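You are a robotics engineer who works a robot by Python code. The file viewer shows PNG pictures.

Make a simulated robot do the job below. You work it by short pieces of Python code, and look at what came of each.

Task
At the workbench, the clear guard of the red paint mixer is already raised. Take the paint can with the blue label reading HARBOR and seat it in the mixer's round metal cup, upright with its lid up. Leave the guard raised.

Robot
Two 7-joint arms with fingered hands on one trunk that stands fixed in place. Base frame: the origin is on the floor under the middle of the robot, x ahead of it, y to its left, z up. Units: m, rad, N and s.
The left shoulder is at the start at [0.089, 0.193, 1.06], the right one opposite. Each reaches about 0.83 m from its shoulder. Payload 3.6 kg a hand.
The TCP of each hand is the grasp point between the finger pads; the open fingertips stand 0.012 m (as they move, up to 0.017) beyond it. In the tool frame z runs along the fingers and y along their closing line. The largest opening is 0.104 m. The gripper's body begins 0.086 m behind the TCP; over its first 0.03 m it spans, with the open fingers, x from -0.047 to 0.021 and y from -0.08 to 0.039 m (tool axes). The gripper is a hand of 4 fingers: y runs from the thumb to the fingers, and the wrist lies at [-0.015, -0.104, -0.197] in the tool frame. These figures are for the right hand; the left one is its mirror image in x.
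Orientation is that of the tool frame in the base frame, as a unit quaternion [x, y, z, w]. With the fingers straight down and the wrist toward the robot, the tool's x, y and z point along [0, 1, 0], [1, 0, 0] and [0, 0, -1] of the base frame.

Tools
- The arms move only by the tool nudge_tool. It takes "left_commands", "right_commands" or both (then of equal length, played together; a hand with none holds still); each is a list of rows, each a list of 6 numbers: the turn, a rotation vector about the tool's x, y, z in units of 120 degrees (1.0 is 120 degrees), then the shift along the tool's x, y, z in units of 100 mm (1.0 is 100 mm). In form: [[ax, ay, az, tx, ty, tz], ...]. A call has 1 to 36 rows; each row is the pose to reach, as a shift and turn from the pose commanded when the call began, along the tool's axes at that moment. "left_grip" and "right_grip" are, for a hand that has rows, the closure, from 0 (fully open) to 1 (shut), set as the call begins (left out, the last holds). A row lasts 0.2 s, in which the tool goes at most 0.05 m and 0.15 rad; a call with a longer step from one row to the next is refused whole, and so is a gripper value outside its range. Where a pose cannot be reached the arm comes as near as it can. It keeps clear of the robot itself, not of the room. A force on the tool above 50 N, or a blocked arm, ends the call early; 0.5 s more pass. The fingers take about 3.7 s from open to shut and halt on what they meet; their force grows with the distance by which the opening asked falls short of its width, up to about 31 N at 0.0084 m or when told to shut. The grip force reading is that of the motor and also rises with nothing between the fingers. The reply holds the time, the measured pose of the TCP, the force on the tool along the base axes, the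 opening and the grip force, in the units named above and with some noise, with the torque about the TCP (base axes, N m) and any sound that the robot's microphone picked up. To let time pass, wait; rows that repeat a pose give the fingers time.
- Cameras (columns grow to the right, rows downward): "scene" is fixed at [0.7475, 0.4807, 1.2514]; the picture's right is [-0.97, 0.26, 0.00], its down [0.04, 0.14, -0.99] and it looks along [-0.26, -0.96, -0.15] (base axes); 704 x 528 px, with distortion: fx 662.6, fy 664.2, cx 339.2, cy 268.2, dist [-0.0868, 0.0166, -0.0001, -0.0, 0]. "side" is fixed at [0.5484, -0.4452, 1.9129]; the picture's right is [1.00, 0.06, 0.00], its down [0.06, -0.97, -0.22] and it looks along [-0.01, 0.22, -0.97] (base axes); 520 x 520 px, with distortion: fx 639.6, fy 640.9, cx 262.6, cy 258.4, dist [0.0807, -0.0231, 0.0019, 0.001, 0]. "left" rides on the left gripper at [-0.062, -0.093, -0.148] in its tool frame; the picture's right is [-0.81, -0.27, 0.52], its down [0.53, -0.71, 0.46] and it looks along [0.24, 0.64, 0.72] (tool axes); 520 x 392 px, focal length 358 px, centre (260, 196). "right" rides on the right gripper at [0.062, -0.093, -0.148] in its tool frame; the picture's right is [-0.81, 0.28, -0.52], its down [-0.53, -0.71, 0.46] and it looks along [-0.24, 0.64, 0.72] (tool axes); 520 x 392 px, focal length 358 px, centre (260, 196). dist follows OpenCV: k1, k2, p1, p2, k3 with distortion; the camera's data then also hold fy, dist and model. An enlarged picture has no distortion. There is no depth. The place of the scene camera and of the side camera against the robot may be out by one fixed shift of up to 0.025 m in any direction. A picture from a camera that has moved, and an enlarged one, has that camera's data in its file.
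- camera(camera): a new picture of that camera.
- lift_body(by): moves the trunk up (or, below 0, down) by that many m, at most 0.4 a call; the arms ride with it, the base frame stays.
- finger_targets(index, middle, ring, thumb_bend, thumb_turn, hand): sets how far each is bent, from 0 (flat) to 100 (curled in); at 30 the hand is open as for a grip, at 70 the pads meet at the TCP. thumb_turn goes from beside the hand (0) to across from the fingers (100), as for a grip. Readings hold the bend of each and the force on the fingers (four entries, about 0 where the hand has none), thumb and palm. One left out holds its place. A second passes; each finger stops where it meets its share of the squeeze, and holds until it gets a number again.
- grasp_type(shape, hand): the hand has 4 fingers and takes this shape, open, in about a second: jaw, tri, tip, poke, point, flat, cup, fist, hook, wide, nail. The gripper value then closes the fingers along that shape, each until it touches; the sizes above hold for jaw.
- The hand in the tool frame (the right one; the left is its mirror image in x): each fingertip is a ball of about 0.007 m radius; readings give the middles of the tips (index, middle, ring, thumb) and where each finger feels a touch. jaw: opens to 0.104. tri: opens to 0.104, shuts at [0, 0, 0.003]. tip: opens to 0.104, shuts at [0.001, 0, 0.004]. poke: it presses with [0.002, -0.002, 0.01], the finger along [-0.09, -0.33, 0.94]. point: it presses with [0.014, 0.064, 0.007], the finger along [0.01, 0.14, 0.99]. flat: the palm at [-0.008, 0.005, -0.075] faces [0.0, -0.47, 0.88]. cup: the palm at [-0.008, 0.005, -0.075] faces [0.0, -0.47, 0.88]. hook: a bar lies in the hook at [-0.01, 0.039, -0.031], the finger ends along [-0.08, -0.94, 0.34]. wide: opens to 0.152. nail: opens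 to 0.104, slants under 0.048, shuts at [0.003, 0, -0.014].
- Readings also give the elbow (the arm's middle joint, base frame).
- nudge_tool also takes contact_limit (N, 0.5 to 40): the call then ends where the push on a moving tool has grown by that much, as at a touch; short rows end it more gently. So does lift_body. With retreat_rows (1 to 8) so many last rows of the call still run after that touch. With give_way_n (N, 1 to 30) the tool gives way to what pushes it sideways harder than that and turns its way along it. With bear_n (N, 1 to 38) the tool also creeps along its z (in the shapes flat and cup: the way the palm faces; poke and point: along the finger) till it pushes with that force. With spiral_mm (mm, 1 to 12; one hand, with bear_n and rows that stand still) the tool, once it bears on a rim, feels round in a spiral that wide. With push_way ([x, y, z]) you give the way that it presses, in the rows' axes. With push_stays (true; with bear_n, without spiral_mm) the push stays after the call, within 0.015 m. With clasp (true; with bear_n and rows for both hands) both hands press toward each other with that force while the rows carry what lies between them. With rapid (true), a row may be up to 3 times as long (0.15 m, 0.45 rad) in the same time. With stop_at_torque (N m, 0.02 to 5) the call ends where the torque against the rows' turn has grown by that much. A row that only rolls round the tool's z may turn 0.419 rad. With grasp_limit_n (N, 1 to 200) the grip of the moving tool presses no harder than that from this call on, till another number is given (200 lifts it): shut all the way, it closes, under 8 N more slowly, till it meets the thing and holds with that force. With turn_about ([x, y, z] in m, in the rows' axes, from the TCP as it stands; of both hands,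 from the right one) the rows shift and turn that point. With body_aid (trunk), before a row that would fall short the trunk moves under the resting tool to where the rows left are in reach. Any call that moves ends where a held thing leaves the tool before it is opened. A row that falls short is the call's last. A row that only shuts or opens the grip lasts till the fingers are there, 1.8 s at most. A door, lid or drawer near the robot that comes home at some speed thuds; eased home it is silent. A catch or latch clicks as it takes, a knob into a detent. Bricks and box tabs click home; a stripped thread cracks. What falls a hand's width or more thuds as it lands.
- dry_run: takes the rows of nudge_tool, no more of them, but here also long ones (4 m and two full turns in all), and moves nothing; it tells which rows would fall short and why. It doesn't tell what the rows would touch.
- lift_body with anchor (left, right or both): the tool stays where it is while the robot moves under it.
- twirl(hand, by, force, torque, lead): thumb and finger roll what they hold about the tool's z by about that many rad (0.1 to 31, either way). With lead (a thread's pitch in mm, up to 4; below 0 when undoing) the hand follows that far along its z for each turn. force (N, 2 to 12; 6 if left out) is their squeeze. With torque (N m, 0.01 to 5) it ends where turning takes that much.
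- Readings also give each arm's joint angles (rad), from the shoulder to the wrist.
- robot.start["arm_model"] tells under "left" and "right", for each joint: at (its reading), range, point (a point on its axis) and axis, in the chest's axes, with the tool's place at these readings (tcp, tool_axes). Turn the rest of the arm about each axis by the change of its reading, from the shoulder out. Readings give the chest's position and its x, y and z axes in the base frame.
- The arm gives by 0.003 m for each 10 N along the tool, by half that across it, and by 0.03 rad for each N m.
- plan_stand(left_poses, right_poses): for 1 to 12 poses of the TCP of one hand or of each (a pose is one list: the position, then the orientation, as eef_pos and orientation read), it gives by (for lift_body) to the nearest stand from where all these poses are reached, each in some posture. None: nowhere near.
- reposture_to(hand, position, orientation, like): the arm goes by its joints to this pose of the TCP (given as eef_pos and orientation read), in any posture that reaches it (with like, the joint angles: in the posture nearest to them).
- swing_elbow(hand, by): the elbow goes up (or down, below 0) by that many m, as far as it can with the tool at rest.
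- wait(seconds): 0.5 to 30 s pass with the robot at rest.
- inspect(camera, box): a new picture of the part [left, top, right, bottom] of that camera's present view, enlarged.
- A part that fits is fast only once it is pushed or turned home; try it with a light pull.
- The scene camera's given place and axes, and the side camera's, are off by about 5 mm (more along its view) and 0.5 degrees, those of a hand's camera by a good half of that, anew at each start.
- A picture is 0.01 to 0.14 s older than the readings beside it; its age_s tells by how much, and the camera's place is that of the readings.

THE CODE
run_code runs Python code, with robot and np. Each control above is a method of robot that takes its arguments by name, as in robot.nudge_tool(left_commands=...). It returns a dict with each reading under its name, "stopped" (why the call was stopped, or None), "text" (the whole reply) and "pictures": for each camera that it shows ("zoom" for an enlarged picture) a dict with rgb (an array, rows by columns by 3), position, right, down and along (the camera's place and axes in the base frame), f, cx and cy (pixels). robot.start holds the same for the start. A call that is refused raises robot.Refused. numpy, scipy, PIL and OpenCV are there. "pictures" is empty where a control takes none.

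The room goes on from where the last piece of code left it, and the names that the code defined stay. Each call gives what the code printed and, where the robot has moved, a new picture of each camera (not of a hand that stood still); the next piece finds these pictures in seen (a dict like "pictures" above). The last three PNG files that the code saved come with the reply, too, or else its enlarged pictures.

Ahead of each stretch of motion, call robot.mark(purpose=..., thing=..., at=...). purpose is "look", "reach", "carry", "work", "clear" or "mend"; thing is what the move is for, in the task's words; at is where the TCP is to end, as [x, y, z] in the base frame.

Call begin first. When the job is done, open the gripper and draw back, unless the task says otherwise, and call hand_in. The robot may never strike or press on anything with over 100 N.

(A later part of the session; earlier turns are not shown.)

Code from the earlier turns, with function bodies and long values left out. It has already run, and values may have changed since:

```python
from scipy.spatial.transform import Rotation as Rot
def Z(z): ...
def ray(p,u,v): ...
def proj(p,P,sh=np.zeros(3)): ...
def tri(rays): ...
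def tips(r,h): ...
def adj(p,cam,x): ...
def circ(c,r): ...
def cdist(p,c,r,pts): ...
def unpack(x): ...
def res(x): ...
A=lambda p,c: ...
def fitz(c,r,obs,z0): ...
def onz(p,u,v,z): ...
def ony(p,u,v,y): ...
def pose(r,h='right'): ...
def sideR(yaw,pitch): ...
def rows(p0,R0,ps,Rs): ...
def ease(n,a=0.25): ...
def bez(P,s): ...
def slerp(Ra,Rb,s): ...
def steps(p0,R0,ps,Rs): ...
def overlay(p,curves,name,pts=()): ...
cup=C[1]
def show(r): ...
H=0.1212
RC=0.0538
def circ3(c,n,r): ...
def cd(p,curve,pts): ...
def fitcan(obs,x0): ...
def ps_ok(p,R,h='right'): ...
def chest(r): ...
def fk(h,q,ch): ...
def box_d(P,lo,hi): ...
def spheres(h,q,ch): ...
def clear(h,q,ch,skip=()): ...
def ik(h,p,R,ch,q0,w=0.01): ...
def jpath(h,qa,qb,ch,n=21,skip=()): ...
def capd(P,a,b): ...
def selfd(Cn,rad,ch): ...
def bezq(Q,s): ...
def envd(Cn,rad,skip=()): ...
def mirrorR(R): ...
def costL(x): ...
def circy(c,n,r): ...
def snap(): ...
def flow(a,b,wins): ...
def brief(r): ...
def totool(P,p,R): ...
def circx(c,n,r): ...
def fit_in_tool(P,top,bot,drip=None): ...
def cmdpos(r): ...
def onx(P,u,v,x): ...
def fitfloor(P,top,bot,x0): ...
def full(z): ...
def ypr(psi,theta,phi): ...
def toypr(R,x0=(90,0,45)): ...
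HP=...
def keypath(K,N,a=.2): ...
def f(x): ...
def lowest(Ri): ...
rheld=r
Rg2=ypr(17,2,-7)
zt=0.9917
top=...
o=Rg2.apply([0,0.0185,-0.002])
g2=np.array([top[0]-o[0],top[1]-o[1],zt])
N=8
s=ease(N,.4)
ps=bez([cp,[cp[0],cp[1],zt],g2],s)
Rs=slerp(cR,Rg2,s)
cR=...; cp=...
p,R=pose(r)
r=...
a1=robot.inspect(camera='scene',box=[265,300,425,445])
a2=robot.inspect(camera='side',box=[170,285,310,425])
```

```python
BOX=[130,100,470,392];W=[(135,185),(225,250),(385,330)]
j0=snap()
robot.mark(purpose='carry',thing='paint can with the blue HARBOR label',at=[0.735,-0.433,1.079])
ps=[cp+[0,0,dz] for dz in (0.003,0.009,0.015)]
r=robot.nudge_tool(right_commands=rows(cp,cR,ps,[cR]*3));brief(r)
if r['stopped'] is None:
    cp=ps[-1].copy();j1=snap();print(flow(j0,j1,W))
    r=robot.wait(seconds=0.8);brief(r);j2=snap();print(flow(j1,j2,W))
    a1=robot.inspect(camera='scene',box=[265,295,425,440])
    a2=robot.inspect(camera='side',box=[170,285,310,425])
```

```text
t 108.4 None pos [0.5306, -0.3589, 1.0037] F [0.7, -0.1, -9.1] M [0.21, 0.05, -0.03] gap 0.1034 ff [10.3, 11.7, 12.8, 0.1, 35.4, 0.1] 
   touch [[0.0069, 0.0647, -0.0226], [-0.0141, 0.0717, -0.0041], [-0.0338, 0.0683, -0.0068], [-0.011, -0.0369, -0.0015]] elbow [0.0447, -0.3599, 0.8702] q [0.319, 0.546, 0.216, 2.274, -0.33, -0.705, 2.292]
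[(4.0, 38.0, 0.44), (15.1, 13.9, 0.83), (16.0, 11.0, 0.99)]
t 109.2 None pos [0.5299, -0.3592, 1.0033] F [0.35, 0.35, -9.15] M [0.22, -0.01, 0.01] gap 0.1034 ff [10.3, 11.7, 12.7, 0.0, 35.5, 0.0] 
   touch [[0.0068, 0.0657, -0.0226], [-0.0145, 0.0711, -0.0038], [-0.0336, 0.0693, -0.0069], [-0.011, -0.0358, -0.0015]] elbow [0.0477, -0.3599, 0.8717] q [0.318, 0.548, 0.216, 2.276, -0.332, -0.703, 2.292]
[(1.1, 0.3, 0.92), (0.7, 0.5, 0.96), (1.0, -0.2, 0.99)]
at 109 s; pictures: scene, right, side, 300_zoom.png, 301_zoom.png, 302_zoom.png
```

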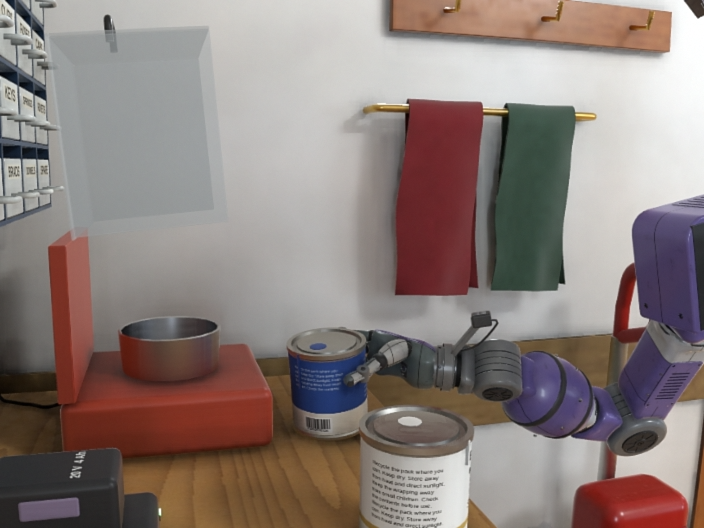

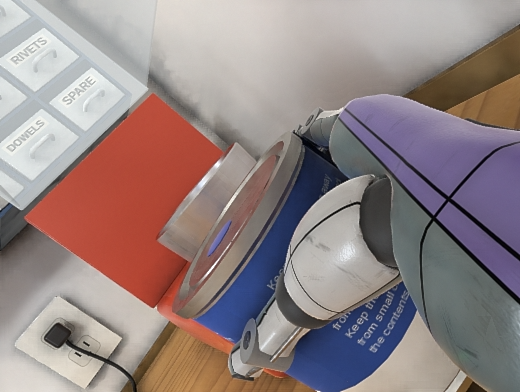

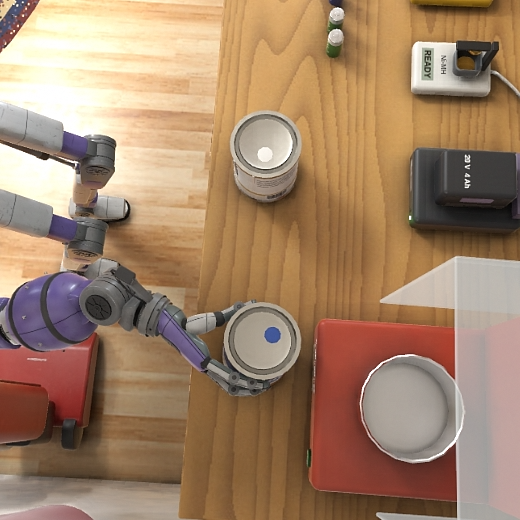

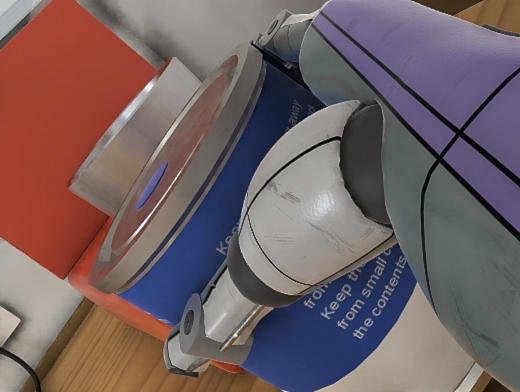

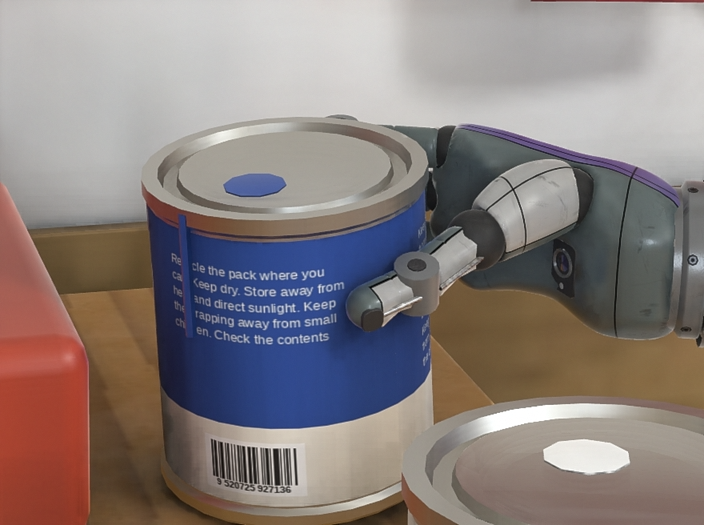

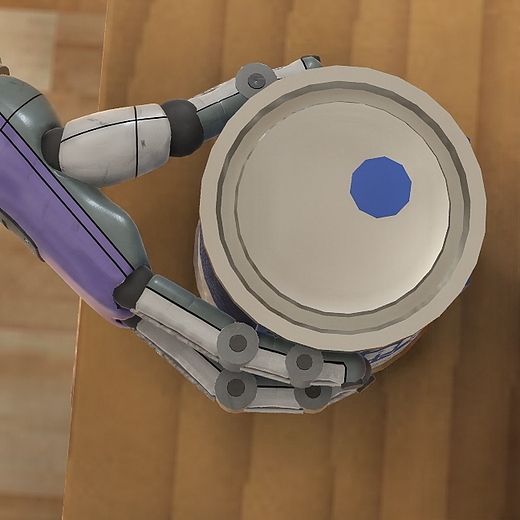

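```python
top,n=fitcan([(A(Z(a1),'scene'),0,[(141,177),(428,162),(290,118),(280,221),(200,216),(380,204)]),
              (A(Z(a1),'scene'),H,[(220,519),(380,519)]),(A(Z(a1),'scene'),H-.006,[(160,467)]),
              (A(Z(a2),'side'),0,[(199,208),(487,208),(343,66),(343,351),(445,107),(241,107),(445,309)])],[.535,-.377,1.025])
p,R=pose(r);bot=top-n*H;print('lowest edge',bot[2]-RC*np.hypot(*n[:2]),'axis in tool',R.inv().apply(n),'centre in tool',R.inv().apply(top-n*H/2-p))
T=p+R.apply(np.array(r['right_touch']));print('touch heights',(T-bot)@n)
fix=Rot.from_rotvec(np.cross(n,[0,0,1]));Rn=fix*cR;print(toypr(Rn,(17,0,0)))
piv=cp+cR.apply([-.012,.018,.002])
N=5;s=ease(N,.4);Rs=slerp(cR,Rn,s);ps=[piv+[0,0,.006*si]-Ri.apply([-.012,.018,.002]) for si,Ri in zip(s,Rs)]
r=robot.nudge_tool(right_commands=rows(cp,cR,ps,Rs));brief(r)
if r['stopped'] is None:
    cp=ps[-1].copy();cR=Rn;j3=snap();W=[(150,185),(235,240),(385,330)];print(flow(j2,j3,W))
    r=robot.wait(seconds=0.8);brief(r);j4=snap();print(flow(j3,j4,W))
    a1=robot.inspect(camera='scene',box=[265,295,425,440])
    a2=robot.inspect(camera='side',box=[170,285,310,425])
```

```text
top [ 0.5401 -0.3733  1.0264] n [0.0719 0.0815 0.9941] bottom [ 0.5314 -0.3832  0.9059] res [ 0.2  0.3  1.2 -0.4  0.7 -0.  -3.1  4.2  1.   1.3  1.1 -0.5  1.2  1.7 -0.   0.3  0.7  0.8]
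lowest edge 0.9000387912082068 axis in tool [0.9968 0.0573 0.0555] centre in tool [-0.0392  0.0155  0.0015]
touch heights [0.108  0.0881 0.0688 0.0856]
[16.9628 -3.3039 -3.7379]
t 110.4 None pos [0.5302, -0.3595, 1.0125] F [0.3, -0.2, -9.6] M [0.19, 0.07, 0.02] gap 0.1029 ff [8.8, 10.7, 13.2, 0.0, 33.7, 0.0] 
   touch [[0.0066, 0.0664, -0.02], [-0.014, 0.0718, -0.0041], [-0.034, 0.0697, -0.0089], [-0.014, -0.0362, 0.0012]] elbow [0.0473, -0.3452, 0.8624] q [0.33, 0.49, 0.23, 2.267, -0.361, -0.649, 2.358]
[(2.1, 7.2, 0.5), (1.2, 0.3, 0.9), (0.9, 2.0, 0.94)]
t 111.2 None pos [0.5302, -0.3598, 1.0125] F [0.0, 0.11, -9.78] M [0.19, 0.06, 0.02] gap 0.1029 ff [8.7, 10.5, 13.2, 0.0, 33.2, 0.0] 
   touch [[0.0079, 0.0703, -0.0069], [-0.0142, 0.0712, -0.0041], [-0.035, 0.0686, -0.0086], [-0.0143, -0.0353, 0.0004]] elbow [0.0473, -0.3452, 0.8624] q [0.33, 0.492, 0.23, 2.265, -0.363, -0.649, 2.358]
[(-0.1, 1.8, 0.81), (-0.1, -0.3, 0.97), (0.6, -1.2, 0.98)]
at 111 s; pictures: scene, right, side, 307_zoom.png, 308_zoom.png, 309_zoom.png
```

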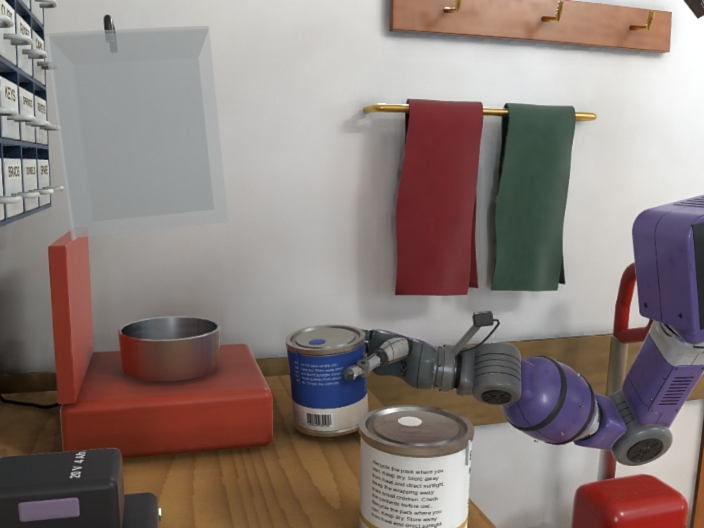

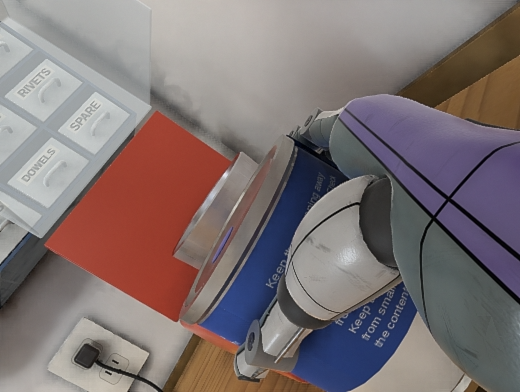

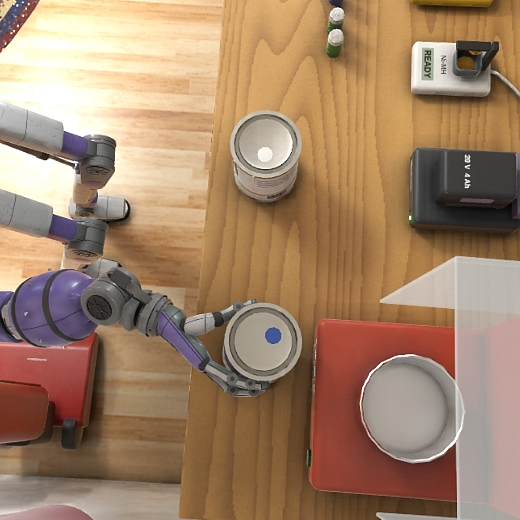

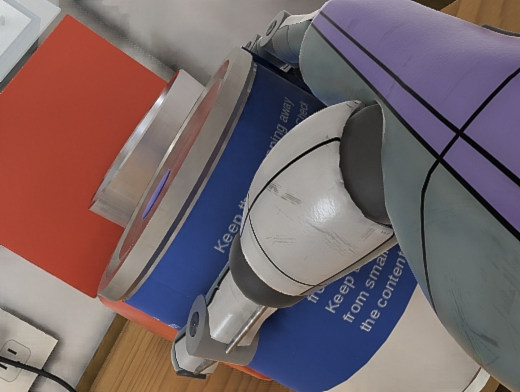

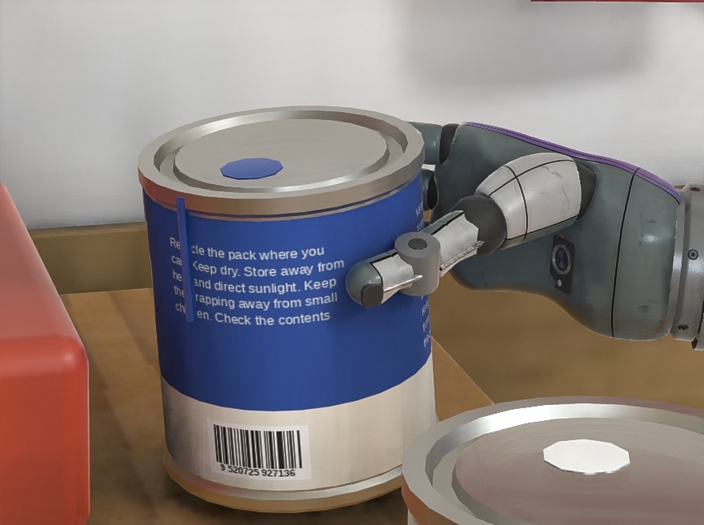

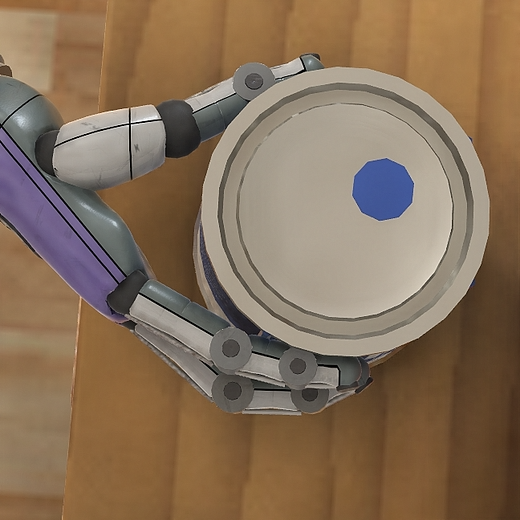

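```python
top,n=fitcan([(A(Z(a1),'scene'),0,[(138,163),(424,143),(290,106),(270,203),(200,199),(380,183)]),
              (A(Z(a1),'scene'),H,[(220,504),(300,511),(380,499)]),(A(Z(a1),'scene'),H-.006,[(163,458)]),
              (A(Z(a2),'side'),0,[(201,211),(490,211),(345,68),(345,354),(447,110),(243,110),(447,312)])],[.535,-.377,1.025])
p,R=pose(r);bot=top-n*H;at=R.inv().apply(n);ct=R.inv().apply(top-n*H/2-p)
print('lowest edge',bot[2]-RC*np.hypot(*n[:2]),'axis in tool',at,'centre in tool',ct)
from scipy.optimize import minimize
def need(r,ct,at,gdir=None):
    p,R=pose(r);T=np.array(r['right_touch']);Nf=np.array(r['right_finger forces'])[[0,1,2,4]]
    g=9.8*(R.inv().apply([0,0,-1]) if gdir is None else np.array(gdir)/np.linalg.norm(gdir))
    v=T-ct;h=v@at;u=v-np.outer(h,at);nn=-u/np.linalg.norm(u,axis=1)[:,None];tt=np.cross(at,nn)
    Fs=lambda x:x[:4,None]*nn+x[4:8,None]*tt+x[8:12,None]*at
    cons=[{'type':'eq','fun':lambda x:np.r_[Fs(x).sum(0)+g,np.cross(v,Fs(x)).sum(0)*20]},
          {'type':'ineq','fun':lambda x:(x[12]*x[:4])**2-x[4:8]**2-x[8:12]**2}]
    o=minimize(lambda x:x[12]*10+0.02*((x[:4]-Nf)**2).sum(),np.r_[Nf,np.zeros(8),.4],constraints=cons,bounds=[(0,60)]*4+[(-30,30)]*8+[(0,2)],method='SLSQP',options={'maxiter':300})
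    return 'mu %.3f'%o.x[12],o.x[:4].round(1),'heights',(h*1000).round(1),'deg behind',np.degrees(np.arcsin(nn[:,2])).round(1)
print('now',need(r,ct,at))
print('earlier upright hold',need(rheld,np.array([-.0159,.0069,.0035]),pose(rheld)[1].inv().apply([.0244,-.0066,.9997])))
for gd in ([-1,0,-.2],[-1,0,-.35],[-1,0,-.6],[-1,.5,-.2],[-1,1,-.3]): print(gd,need(r,ct,at,gd)[0])
```

```text
top [ 0.5411 -0.375   1.0324] n [0.0812 0.069  0.9943] bottom [ 0.5312 -0.3834  0.9119] res [-0.1  0.  -1.4  0.3  0.7 -0.  -2.2 -2.3  1.9  0.5  0.6  1.  -0.7 -0.3  0.6 -1.  -1.1  0.8  0.7]
lowest edge 0.9061581145028024 axis in tool [0.9884 0.0203 0.1507] centre in tool [-0.0415  0.0177 -0.0021]
now ('mu 0.209', array([ 9.8, 11.1, 12.6, 33.9]), 'heights', array([49.2, 27.8,  6.5, 26.2]), 'deg behind', array([13.4,  6.7,  8.4,  1.6]))
earlier upright hold ('mu 0.351', array([12.1,  5.5, 10.9, 28.4]), 'heights', array([ 35. ,  11.4, -12.6,   6.8]), 'deg behind', array([11.2,  7.3,  7.2, 12.6]))
[-1, 0, -0.2] mu 0.230
[-1, 0, -0.35] mu 0.263
[-1, 0, -0.6] mu 0.316
[-1, 0.5, -0.2] mu 0.186
[-1, 1, -0.3] mu 0.174
at 111 s; pictures: none, as the robot has not moved
```

```python
ch=chest(r);Rc=ypr(17,-3.3,0.0)
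sag=p-cp;print(sag)
aim=ct-at*(H/2-0.028)
o=Rc.apply(aim);lowo=Rc.apply(ct-at*H/2)[2]-RC*np.hypot(*Rc.apply(at)[:2])
over=np.array([cup[0]-o[0],cup[1]-o[1],cup[2]+0.014-lowo])-sag;print(over,Rc.apply(at))
N=22;s=ease(N,.3);ps=bez([cp,cp+[0,0,.12],[cp[0]+.02,cp[1]-.005,over[2]+.018],[over[0]-.11,over[1]+.02,over[2]+.012],over],s);Rs=slerp(cR,Rc,np.clip(s*2,0,1))
HP[8,:3]=ct+at*.035;HP[9,:3]=ct-at*.035
q=r['right_joint angles']
for i in range(N):
    q,e=ik('right',ps[i],Rs[i],ch,q);Cn,rad=spheres('right',q,ch);dd=envd(Cn,rad);dd[18:20]=9
    b=ps[i]+sag+Rs[i].apply(ct-at*H/2)
    if i%2: print(ps[i],'low edge',round(ps[i][2]+sag[2]+lowo,3),'to base',round(.615-b[0]-RC,3),'to cup',round(np.linalg.norm(b[:2]-cup[:2])-.124,3),dd.min().round(3),dd.argmin())
d=robot.dry_run(right_commands=rows(cp,cR,list(ps)+[over-[0,0,.08]],Rs+[Rc]));print(d['text'])
if 'every row' in d['text']:
    robot.mark(purpose='carry',thing='paint can with the blue HARBOR label',at=[float(over[0]),float(over[1]),1.088])
    r=robot.nudge_tool(right_commands=rows(cp,cR,ps,Rs));brief(r)
    if r['stopped'] is None: cp=ps[-1].copy();cR=Rc
    j5=snap();print(flow(j4,j5,W))
    a1=robot.inspect(camera='scene',box=[90,200,310,390])
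    a2=robot.inspect(camera='side',box=[320,325,500,505])
```

```text
[ 0.0007  0.     -0.0011]
[ 0.7416 -0.4333  1.1603] [0.0954 0.008  0.9954]
[ 0.5295 -0.3599  1.0227] low edge 0.915 to base 0.029 to cup 0.099 0.059 15
[ 0.5303 -0.3601  1.048 ] low edge 0.94 to base 0.029 to cup 0.099 0.071 15
[ 0.5339 -0.3614  1.0836] low edge 0.975 to base 0.026 to cup 0.096 0.092 15
[ 0.5446 -0.366   1.1205] low edge 1.012 to base 0.016 to cup 0.085 0.113 4
[ 0.5679 -0.3762  1.1493] low edge 1.041 to base -0.007 to cup 0.061 0.106 17
[ 0.6011 -0.3904  1.1632] low edge 1.055 to base -0.04 to cup 0.025 0.07 17
[ 0.6372 -0.4043  1.1672] low edge 1.059 to base -0.076 to cup -0.013 0.036 17
[ 0.674  -0.4166  1.1664] low edge 1.058 to base -0.113 to cup -0.052 0.017 17
[ 0.7083 -0.4262  1.1637] low edge 1.056 to base -0.148 to cup -0.087 0.026 17
[ 0.7328 -0.4316  1.1612] low edge 1.053 to base -0.172 to cup -0.112 0.032 17
[ 0.7416 -0.4333  1.1603] low edge 1.052 to base -0.181 to cup -0.121 0.034 17
every row is in reach
right fingertips at the last pose, as now bent (base frame): [[0.757, -0.508, 1.086], [0.76, -0.507, 1.065], [0.757, -0.506, 1.044], [0.734, -0.394, 1.066]]
t 116.1 None pos [0.7436, -0.4338, 1.1588] F [0.7, 1.1, -8.8] M [0.17, 0.07, -0.01] gap 0.1026 ff [8.4, 10.7, 13.2, 0.0, 32.8, 0.1] 
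   touch [[0.0071, 0.0694, -0.0075], [-0.0136, 0.0706, -0.0036], [-0.0345, 0.0701, -0.0072], [-0.0137, -0.0354, 0.0005]] elbow [0.2732, -0.3875, 0.9905] q [1.351, 0.695, -0.185, 1.442, 0.049, -0.681, 2.166]
[(-4.0, -38.0, 0.6), (0.8, 0.3, 0.95), (2.1, -1.5, 0.98)]
at 116 s; pictures: scene, right, side, 313_zoom.png, 314_zoom.png, 315_zoom.png
```

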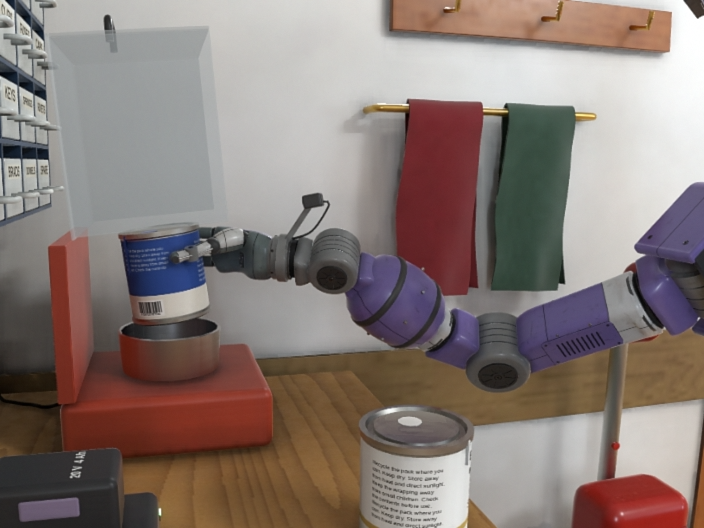

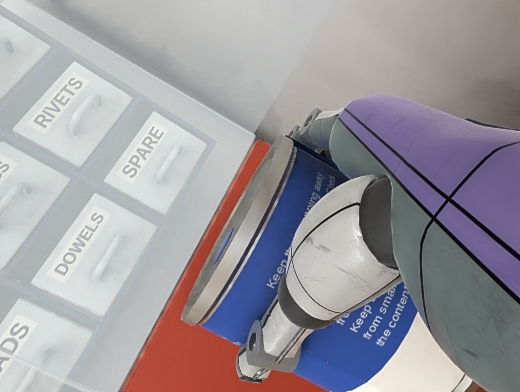

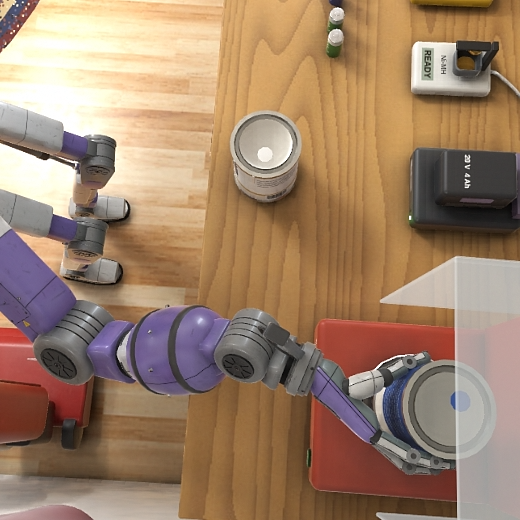

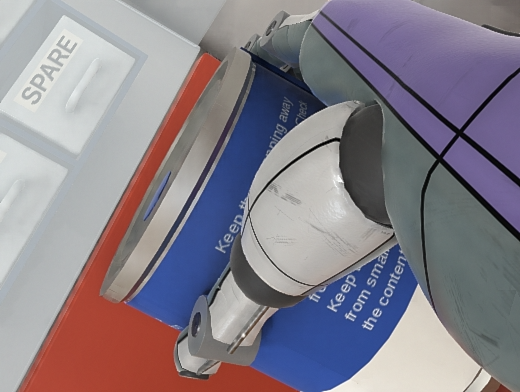

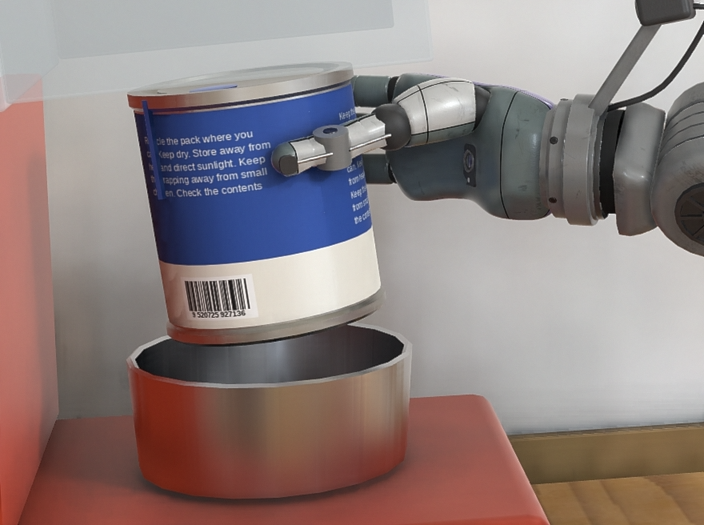

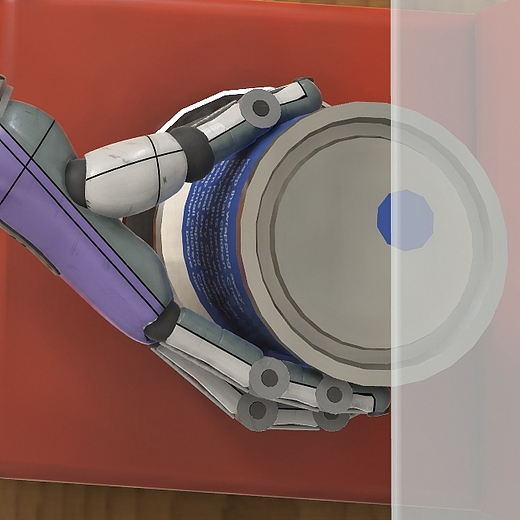

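```python
top,n=fitcan([(A(Z(a1),'scene'),0,[(127,94),(353,67),(240,69),(240,91)]),
              (A(Z(a1),'scene'),H,[(215,345),(280,339),(350,322)]),(A(Z(a1),'scene'),H-.006,[(166,326),(384,293)]),
              (A(Z(a2),'side'),0,[(241,240),(509,250),(378,102),(375,386),(283,140),(275,337)])],[.757,-.45,1.178])
p,R=pose(r);bot=top-n*H;low=bot[2]-RC*np.hypot(*n[:2]);mid=bot+n*0.03
print('low',low,'offset of axis from cup centre',mid[:2]-cup[:2])
dxy=cup[:2]-mid[:2]+[-0.001,0]
if np.linalg.norm(dxy)<0.008:
    tgt=cp+np.r_[dxy,(0.995-low)]
    N=9;s=ease(N,.4);ps=bez([cp,cp+np.r_[dxy,-.004],cp+np.r_[dxy,-.012],tgt],s)
    r=robot.nudge_tool(right_commands=rows(cp,cR,ps,[cR]*N));brief(r)
    if r['stopped'] is None and r['right_wrist_force'][2]<-7.5:
        cp=ps[-1].copy()
        ps=[cp-[0,0,.002*k] for k in range(1,10)]
        r=robot.nudge_tool(right_commands=rows(cp,cR,ps,[cR]*len(ps)),contact_limit=7);show(r)
        cp=ps[-1].copy() if r['stopped'] is None else cmdpos(r)
    a1=robot.inspect(camera='scene',box=[90,230,310,400])
    a2=robot.inspect(camera='side',box=[320,325,500,505])
```

```text
top [ 0.7557 -0.4512  1.1765] n [ 0.1132 -0.0023  0.9936] bottom [ 0.742  -0.4509  1.056 ] res [-0.1  2.5  0.3  2.2 -1.2 -1.  -0.9 -0.2  2.1 -0.4  1.8  2.1 -1.4 -3.1  1.9  1.1 -0. ]
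low 1.0499512618936595 offset of axis from cup centre [ 0.0006 -0.0006]
t 118.8 None pos [0.7413, -0.433, 1.1037] F [0.4, 0.3, -10.2] M [0.17, 0.05, 0.01] gap 0.1026 ff [8.4, 10.7, 13.2, 0.0, 32.8, 0.1] 
   touch [[0.0072, 0.0682, -0.0076], [-0.0136, 0.07, -0.0041], [-0.0355, 0.0695, -0.0082], [-0.0135, -0.036, -0.0001]] elbow [0.2578, -0.3779, 0.9609] q [1.227, 0.651, -0.131, 1.435, -0.049, -0.586, 2.22]
stopped stopped in row 9 (right hand): the force on the tool changed by as much as was asked; the commanded pose now lies on the row's line, as far along as the tool got
t: 121.2
right_eef_pos: [0.7398, -0.4337, 1.0912]
right_orientation: [0.677, 0.104, 0.721, -0.104]
right_wrist_force: [-0.8, -0.7, -5.9]
right_moment: [0.02, -0.13, -0.04]
right_finger_gap: 0.1026
right_grasp_force: 31.6
right_shape: fingers
right_bend: [20.0, 21.0, 21.0, 0.0, 100.0]
right_finger forces: [9.5, 10.1, 12.2, 0.1, 31.1, 0.0]
right_fingertips: [[0.0072, 0.0757, -0.0066], [-0.0136, 0.0748, -0.0051], [-0.0354, 0.0731, -0.0091], [-0.0138, -0.0411, 0.004]]
right_touch: [[0.0074, 0.07, -0.0072], [-0.0127, 0.071, -0.0052], [-0.0346, 0.069, -0.0075], [-0.0134, -0.0358, 0.0004]]
right_joint angles: [1.196, 0.625, -0.103, 1.429, -0.089, -0.55, 2.227]
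right_elbow: [0.2558, -0.3717, 0.9485]
right joints allow a turn about the tool's z of: [2.269, -1.571]
trunk travel left (down, up): [-0.367, 0.169]
chest position: [0.0595, 0.001, 1.1455]
chest axes: [[0.8606, 0.0002, -0.5092], [0.0, 1.0, 0.0003], [0.5092, -0.0003, 0.8606]]
stopped in row 9 (right hand): the force on the tool changed by as much as was asked; the commanded pose now lies on the row's line, as far along as the tool got
at 121 s; pictures: scene, right, side, 320_zoom.png, 321_zoom.png
```

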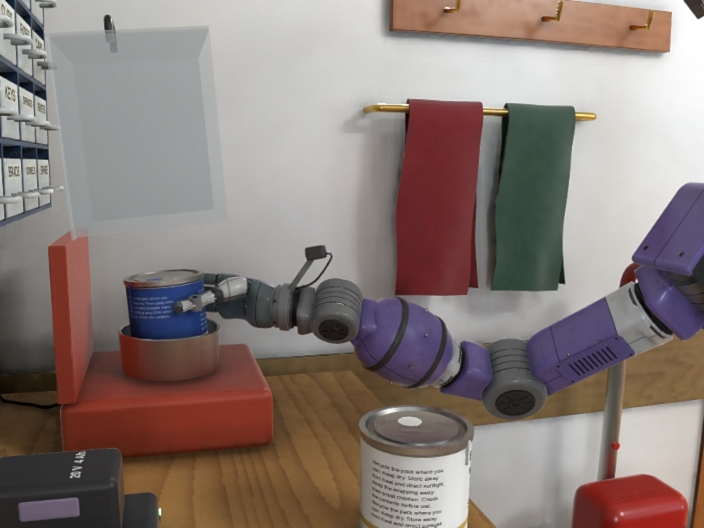

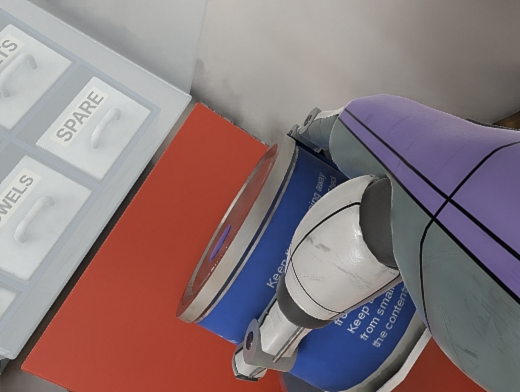

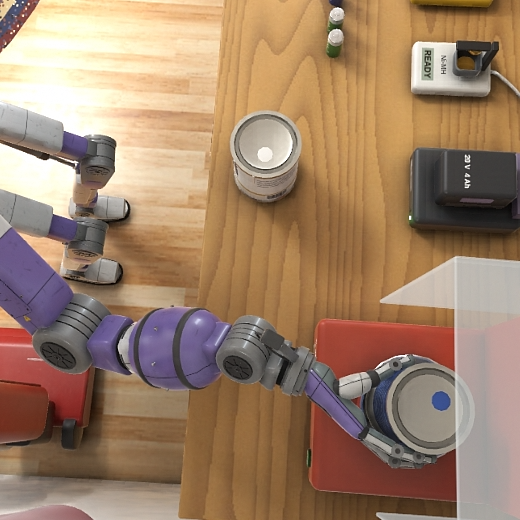

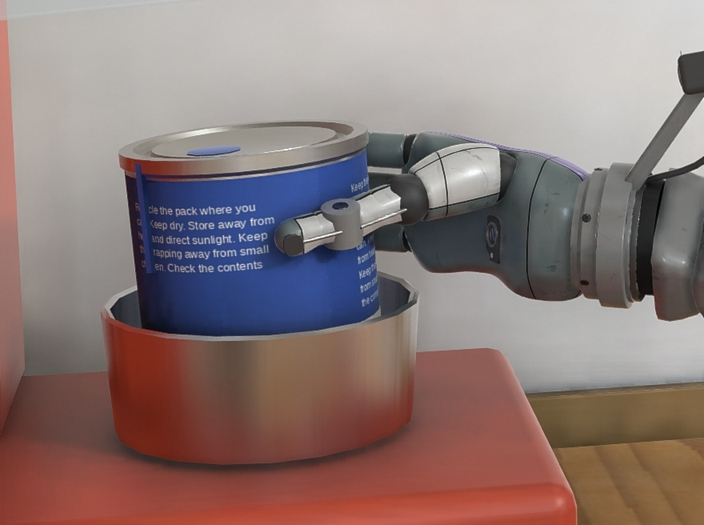

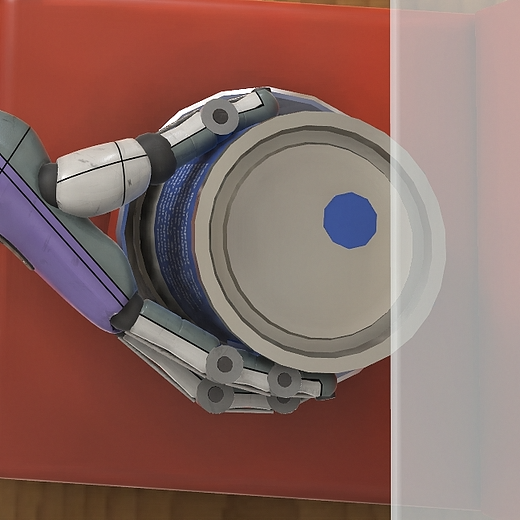

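```python
ps=[cp+np.array([-.0065,0,-.0045])*k for k in (.2,.55,.85,1,1)]
r=robot.nudge_tool(right_commands=rows(cp,cR,ps,[cR]*len(ps)));brief(r);cp=ps[-1].copy()
print(tips(r,'right'))
a1=robot.inspect(camera='scene',box=[90,230,310,400])
a2=robot.inspect(camera='side',box=[320,325,500,505])
```

```text
t 122.7 None pos [0.7329, -0.4331, 1.0887] F [0.4, 0.1, -3.1] M [-0.18, -0.28, 0.04] gap 0.1025 ff [9.1, 9.7, 12.4, 0.0, 30.8, 0.0] 
   touch [[0.0084, 0.0665, -0.0194], [-0.0127, 0.0706, -0.0042], [-0.0324, 0.069, -0.0079], [-0.0139, -0.0349, 0.0016]] elbow [0.2492, -0.3725, 0.9478] q [1.166, 0.63, -0.089, 1.459, -0.089, -0.553, 2.229]
[[ 0.7475 -0.5065  1.097 ]
 [ 0.7507 -0.5058  1.0769]
 [ 0.7476 -0.505   1.0554]
 [ 0.725  -0.3938  1.0744]]
at 123 s; pictures: scene, right, side, 324_zoom.png, 325_zoom.png
```

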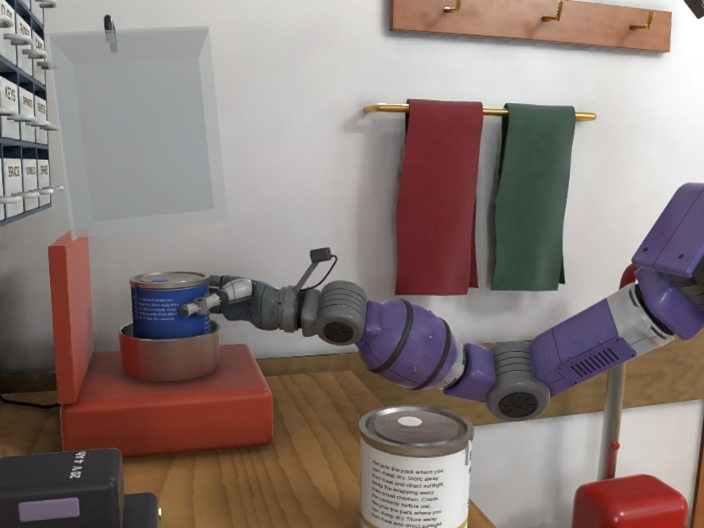

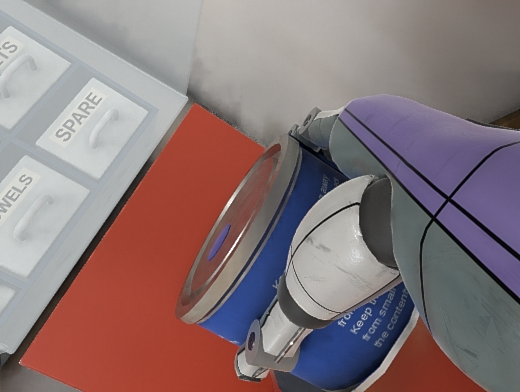

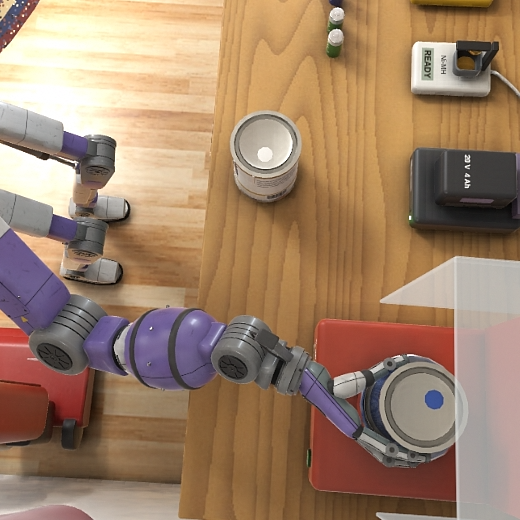

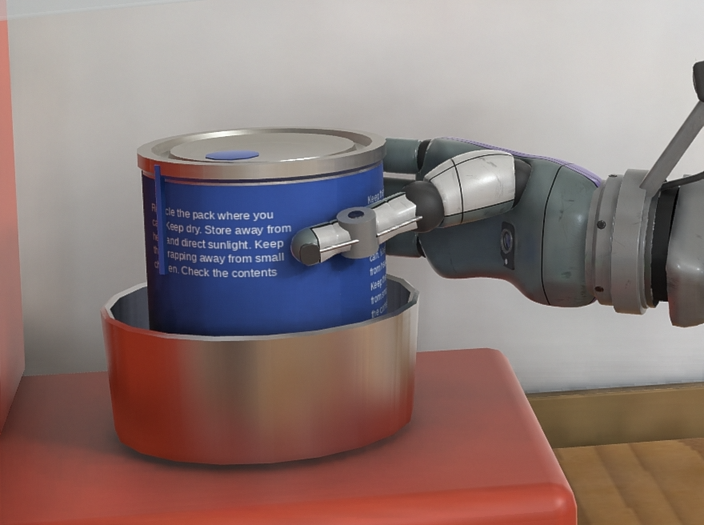

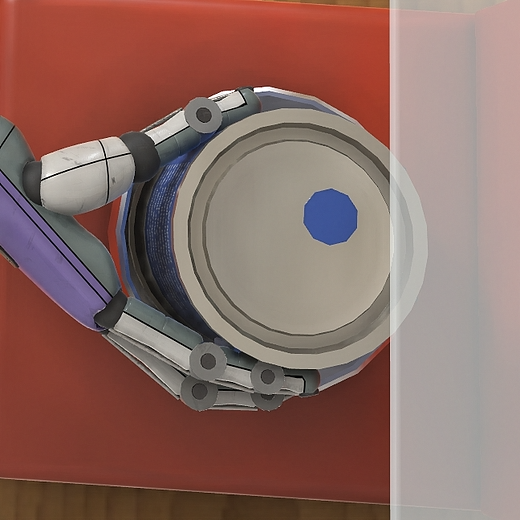

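```python
fw=np.array([np.cos(np.radians(12)),np.sin(np.radians(12)),0]);endp=cp-0.19*fw+[0,0,.05]
robot.mark(purpose='clear',thing='paint can with the blue HARBOR label',at=[float(v) for v in endp])
r=robot.nudge_tool(right_commands=[[0]*6]*4,right_grip=0.0);show(r)
if r['stopped'] is None and max(r['right_finger forces'])<0.5 and r['right_finger_gap']>0.125:
    N=12;s=ease(N,.35);ps=bez([cp,cp-0.06*np.array([.956,.292,0])+[0,0,.015],endp],s)
    d=robot.dry_run(right_commands=rows(cp,cR,ps,[cR]*N));print(d['text'])
    if 'every row' in d['text']:
        r=robot.nudge_tool(right_commands=rows(cp,cR,ps,[cR]*N));show(r)
        if r['stopped'] is None: cp=ps[-1].copy()
a1=robot.inspect(camera='scene',box=[90,230,310,400])
a2=robot.inspect(camera='side',box=[320,325,500,505])
g1b=robot.inspect(camera='scene',box=[20,0,320,260])
```

```text
stopped None
t: 124.6
right_eef_pos: [0.7339, -0.4321, 1.0866]
right_orientation: [0.68, 0.1, 0.719, -0.108]
right_wrist_force: [0.7, 0.5, -0.6]
right_mean force: [0.08, 0.38, -0.43]
right_moment: [-0.01, 0.02, 0.03]
right_finger_gap: 0.1517
right_grasp_force: 0.1
right_shape: wide
right_bend: [14.0, 16.0, 13.0, 0.0, 100.0]
right_finger forces: [0.0, 0.0, 0.0, 0.0, 0.0, 0.1]
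right_fingertips: [[0.0056, 0.0829, -0.0138], [-0.0104, 0.0826, -0.013], [-0.0268, 0.083, -0.017], [0.0003, -0.0832, -0.015]]
right_joint angles: [1.169, 0.63, -0.091, 1.452, -0.08, -0.557, 2.227]
right_elbow: [0.2492, -0.3725, 0.9478]
right joints allow a turn about the tool's z of: [2.269, -1.571]
trunk travel left (down, up): [-0.367, 0.169]
chest position: [0.06, -0.0014, 1.1456]
chest axes: [[0.8608, 0.0, -0.5089], [0.0, 1.0, 0.0], [0.5089, 0.0, 0.8608]]
every row is in reach
right fingertips at the last pose, as now bent (base frame): [[0.559, -0.556, 1.143], [0.561, -0.556, 1.126], [0.558, -0.557, 1.11], [0.51, -0.398, 1.137]]
stopped None
t: 127.5
right_eef_pos: [0.5497, -0.4738, 1.1373]
right_orientation: [0.68, 0.1, 0.719, -0.108]
right_wrist_force: [0.1, 0.2, -0.1]
right_moment: [-0.01, -0.02, -0.01]
right_finger_gap: 0.1517
right_grasp_force: 0.0
right_shape: wide
right_bend: [14.0, 16.0, 13.0, 0.0, 100.0]
right_finger forces: [0.1, 0.1, 0.0, 0.1, 0.1, 0.0]
right_fingertips: [[0.0056, 0.0829, -0.0138], [-0.0104, 0.0826, -0.013], [-0.0268, 0.083, -0.017], [0.0003, -0.0832, -0.015]]
right_joint angles: [0.449, 0.93, 0.504, 2.105, 0.271, -0.759, 2.274]
right_elbow: [0.0894, -0.45, 0.9574]
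right joints allow a turn about the tool's z of: [1.745, -6.283]
trunk travel left (down, up): [-0.367, 0.169]
chest position: [0.06, -0.0014, 1.1456]
chest axes: [[0.8608, 0.0, -0.5089], [0.0, 1.0, 0.0], [0.5089, 0.0, 0.8608]]
at 127 s; pictures: scene, right, side, 330_zoom.png, 331_zoom.png, 332_zoom.png
```

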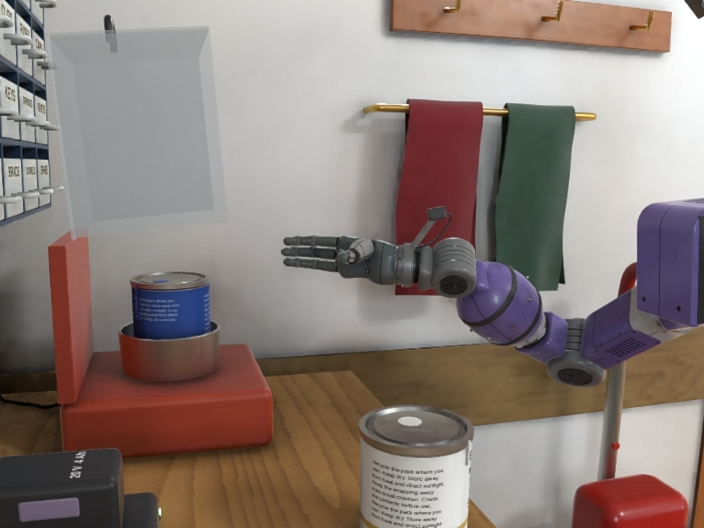

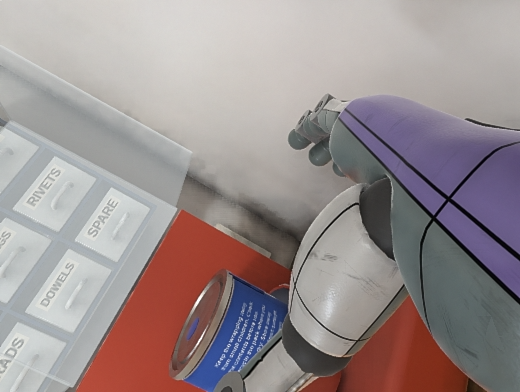

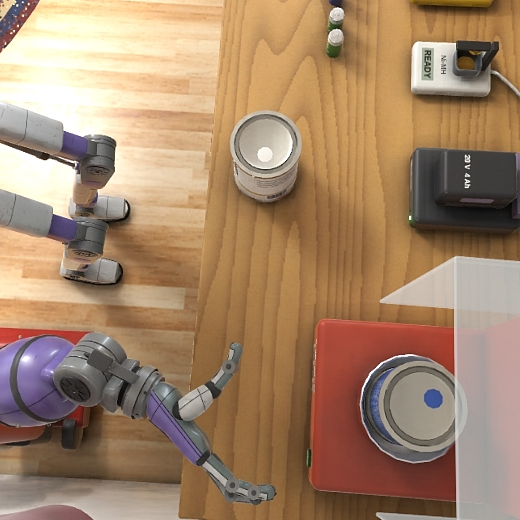

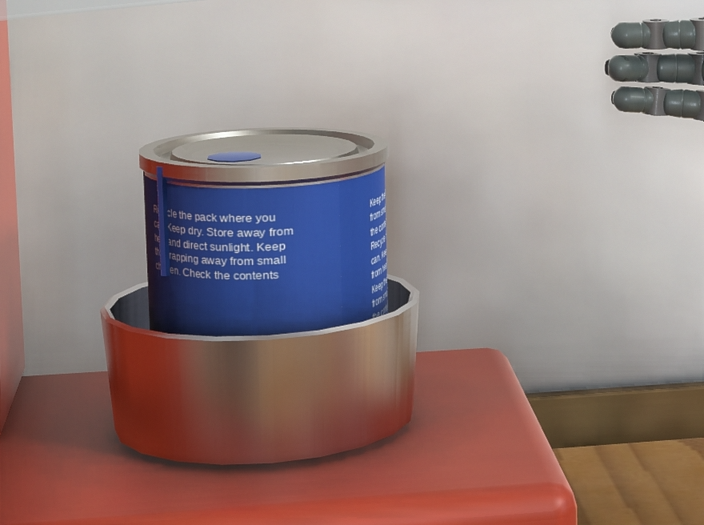

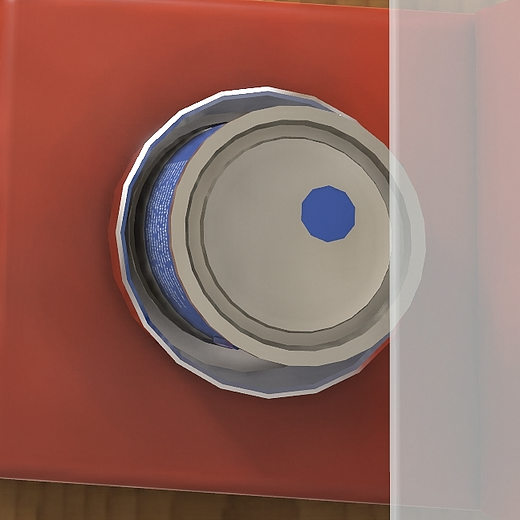

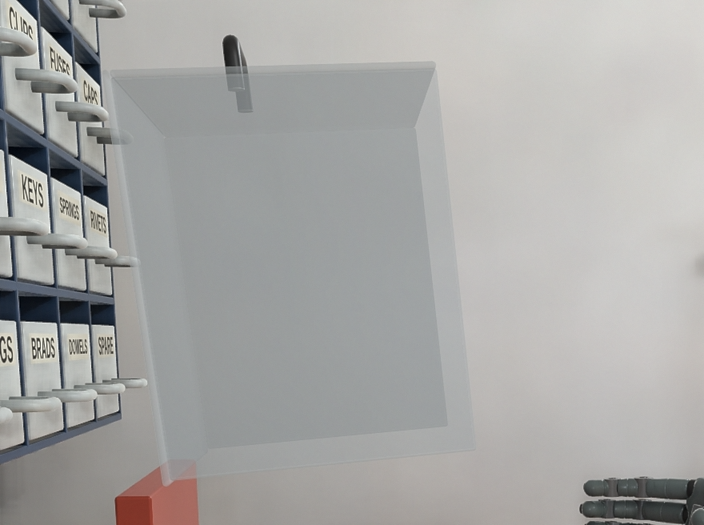

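```python
top,n=fitcan([(A(Z(a1),'scene'),0,[(139,151),(387,145),(263,128),(263,166)]),
              (A(Z(a2),'side'),0,[(170,234),(426,238),(299,105),(299,366),(208,143),(208,327)])],[.744,-.45,1.107])
print('offset from cup centre',top[:2]-cup[:2],'tilt deg',np.degrees(np.arccos(n[2])))
e1=robot.inspect(camera='side',box=[50,270,340,520])
```

```text
top [ 0.7421 -0.4487  1.109 ] n [-0.0229 -0.0076  0.9997] bottom [ 0.7449 -0.4478  0.9878] res [ 0.3 -0.1  0.3  0.1  0.7  0.3  2.2 -0.8 -2.   2.2 -0.2 -0.1]
offset from cup centre [-0.0027  0.0017] tilt deg 1.3838491925911194
at 127 s; pictures: 334_zoom.png
```

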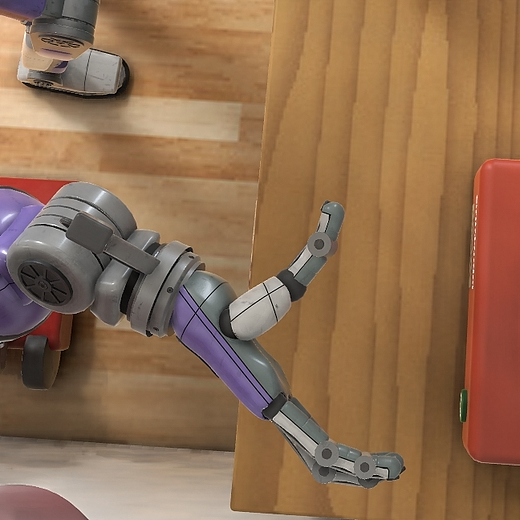

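Request:
hand_in()

```text
Handed in.
```

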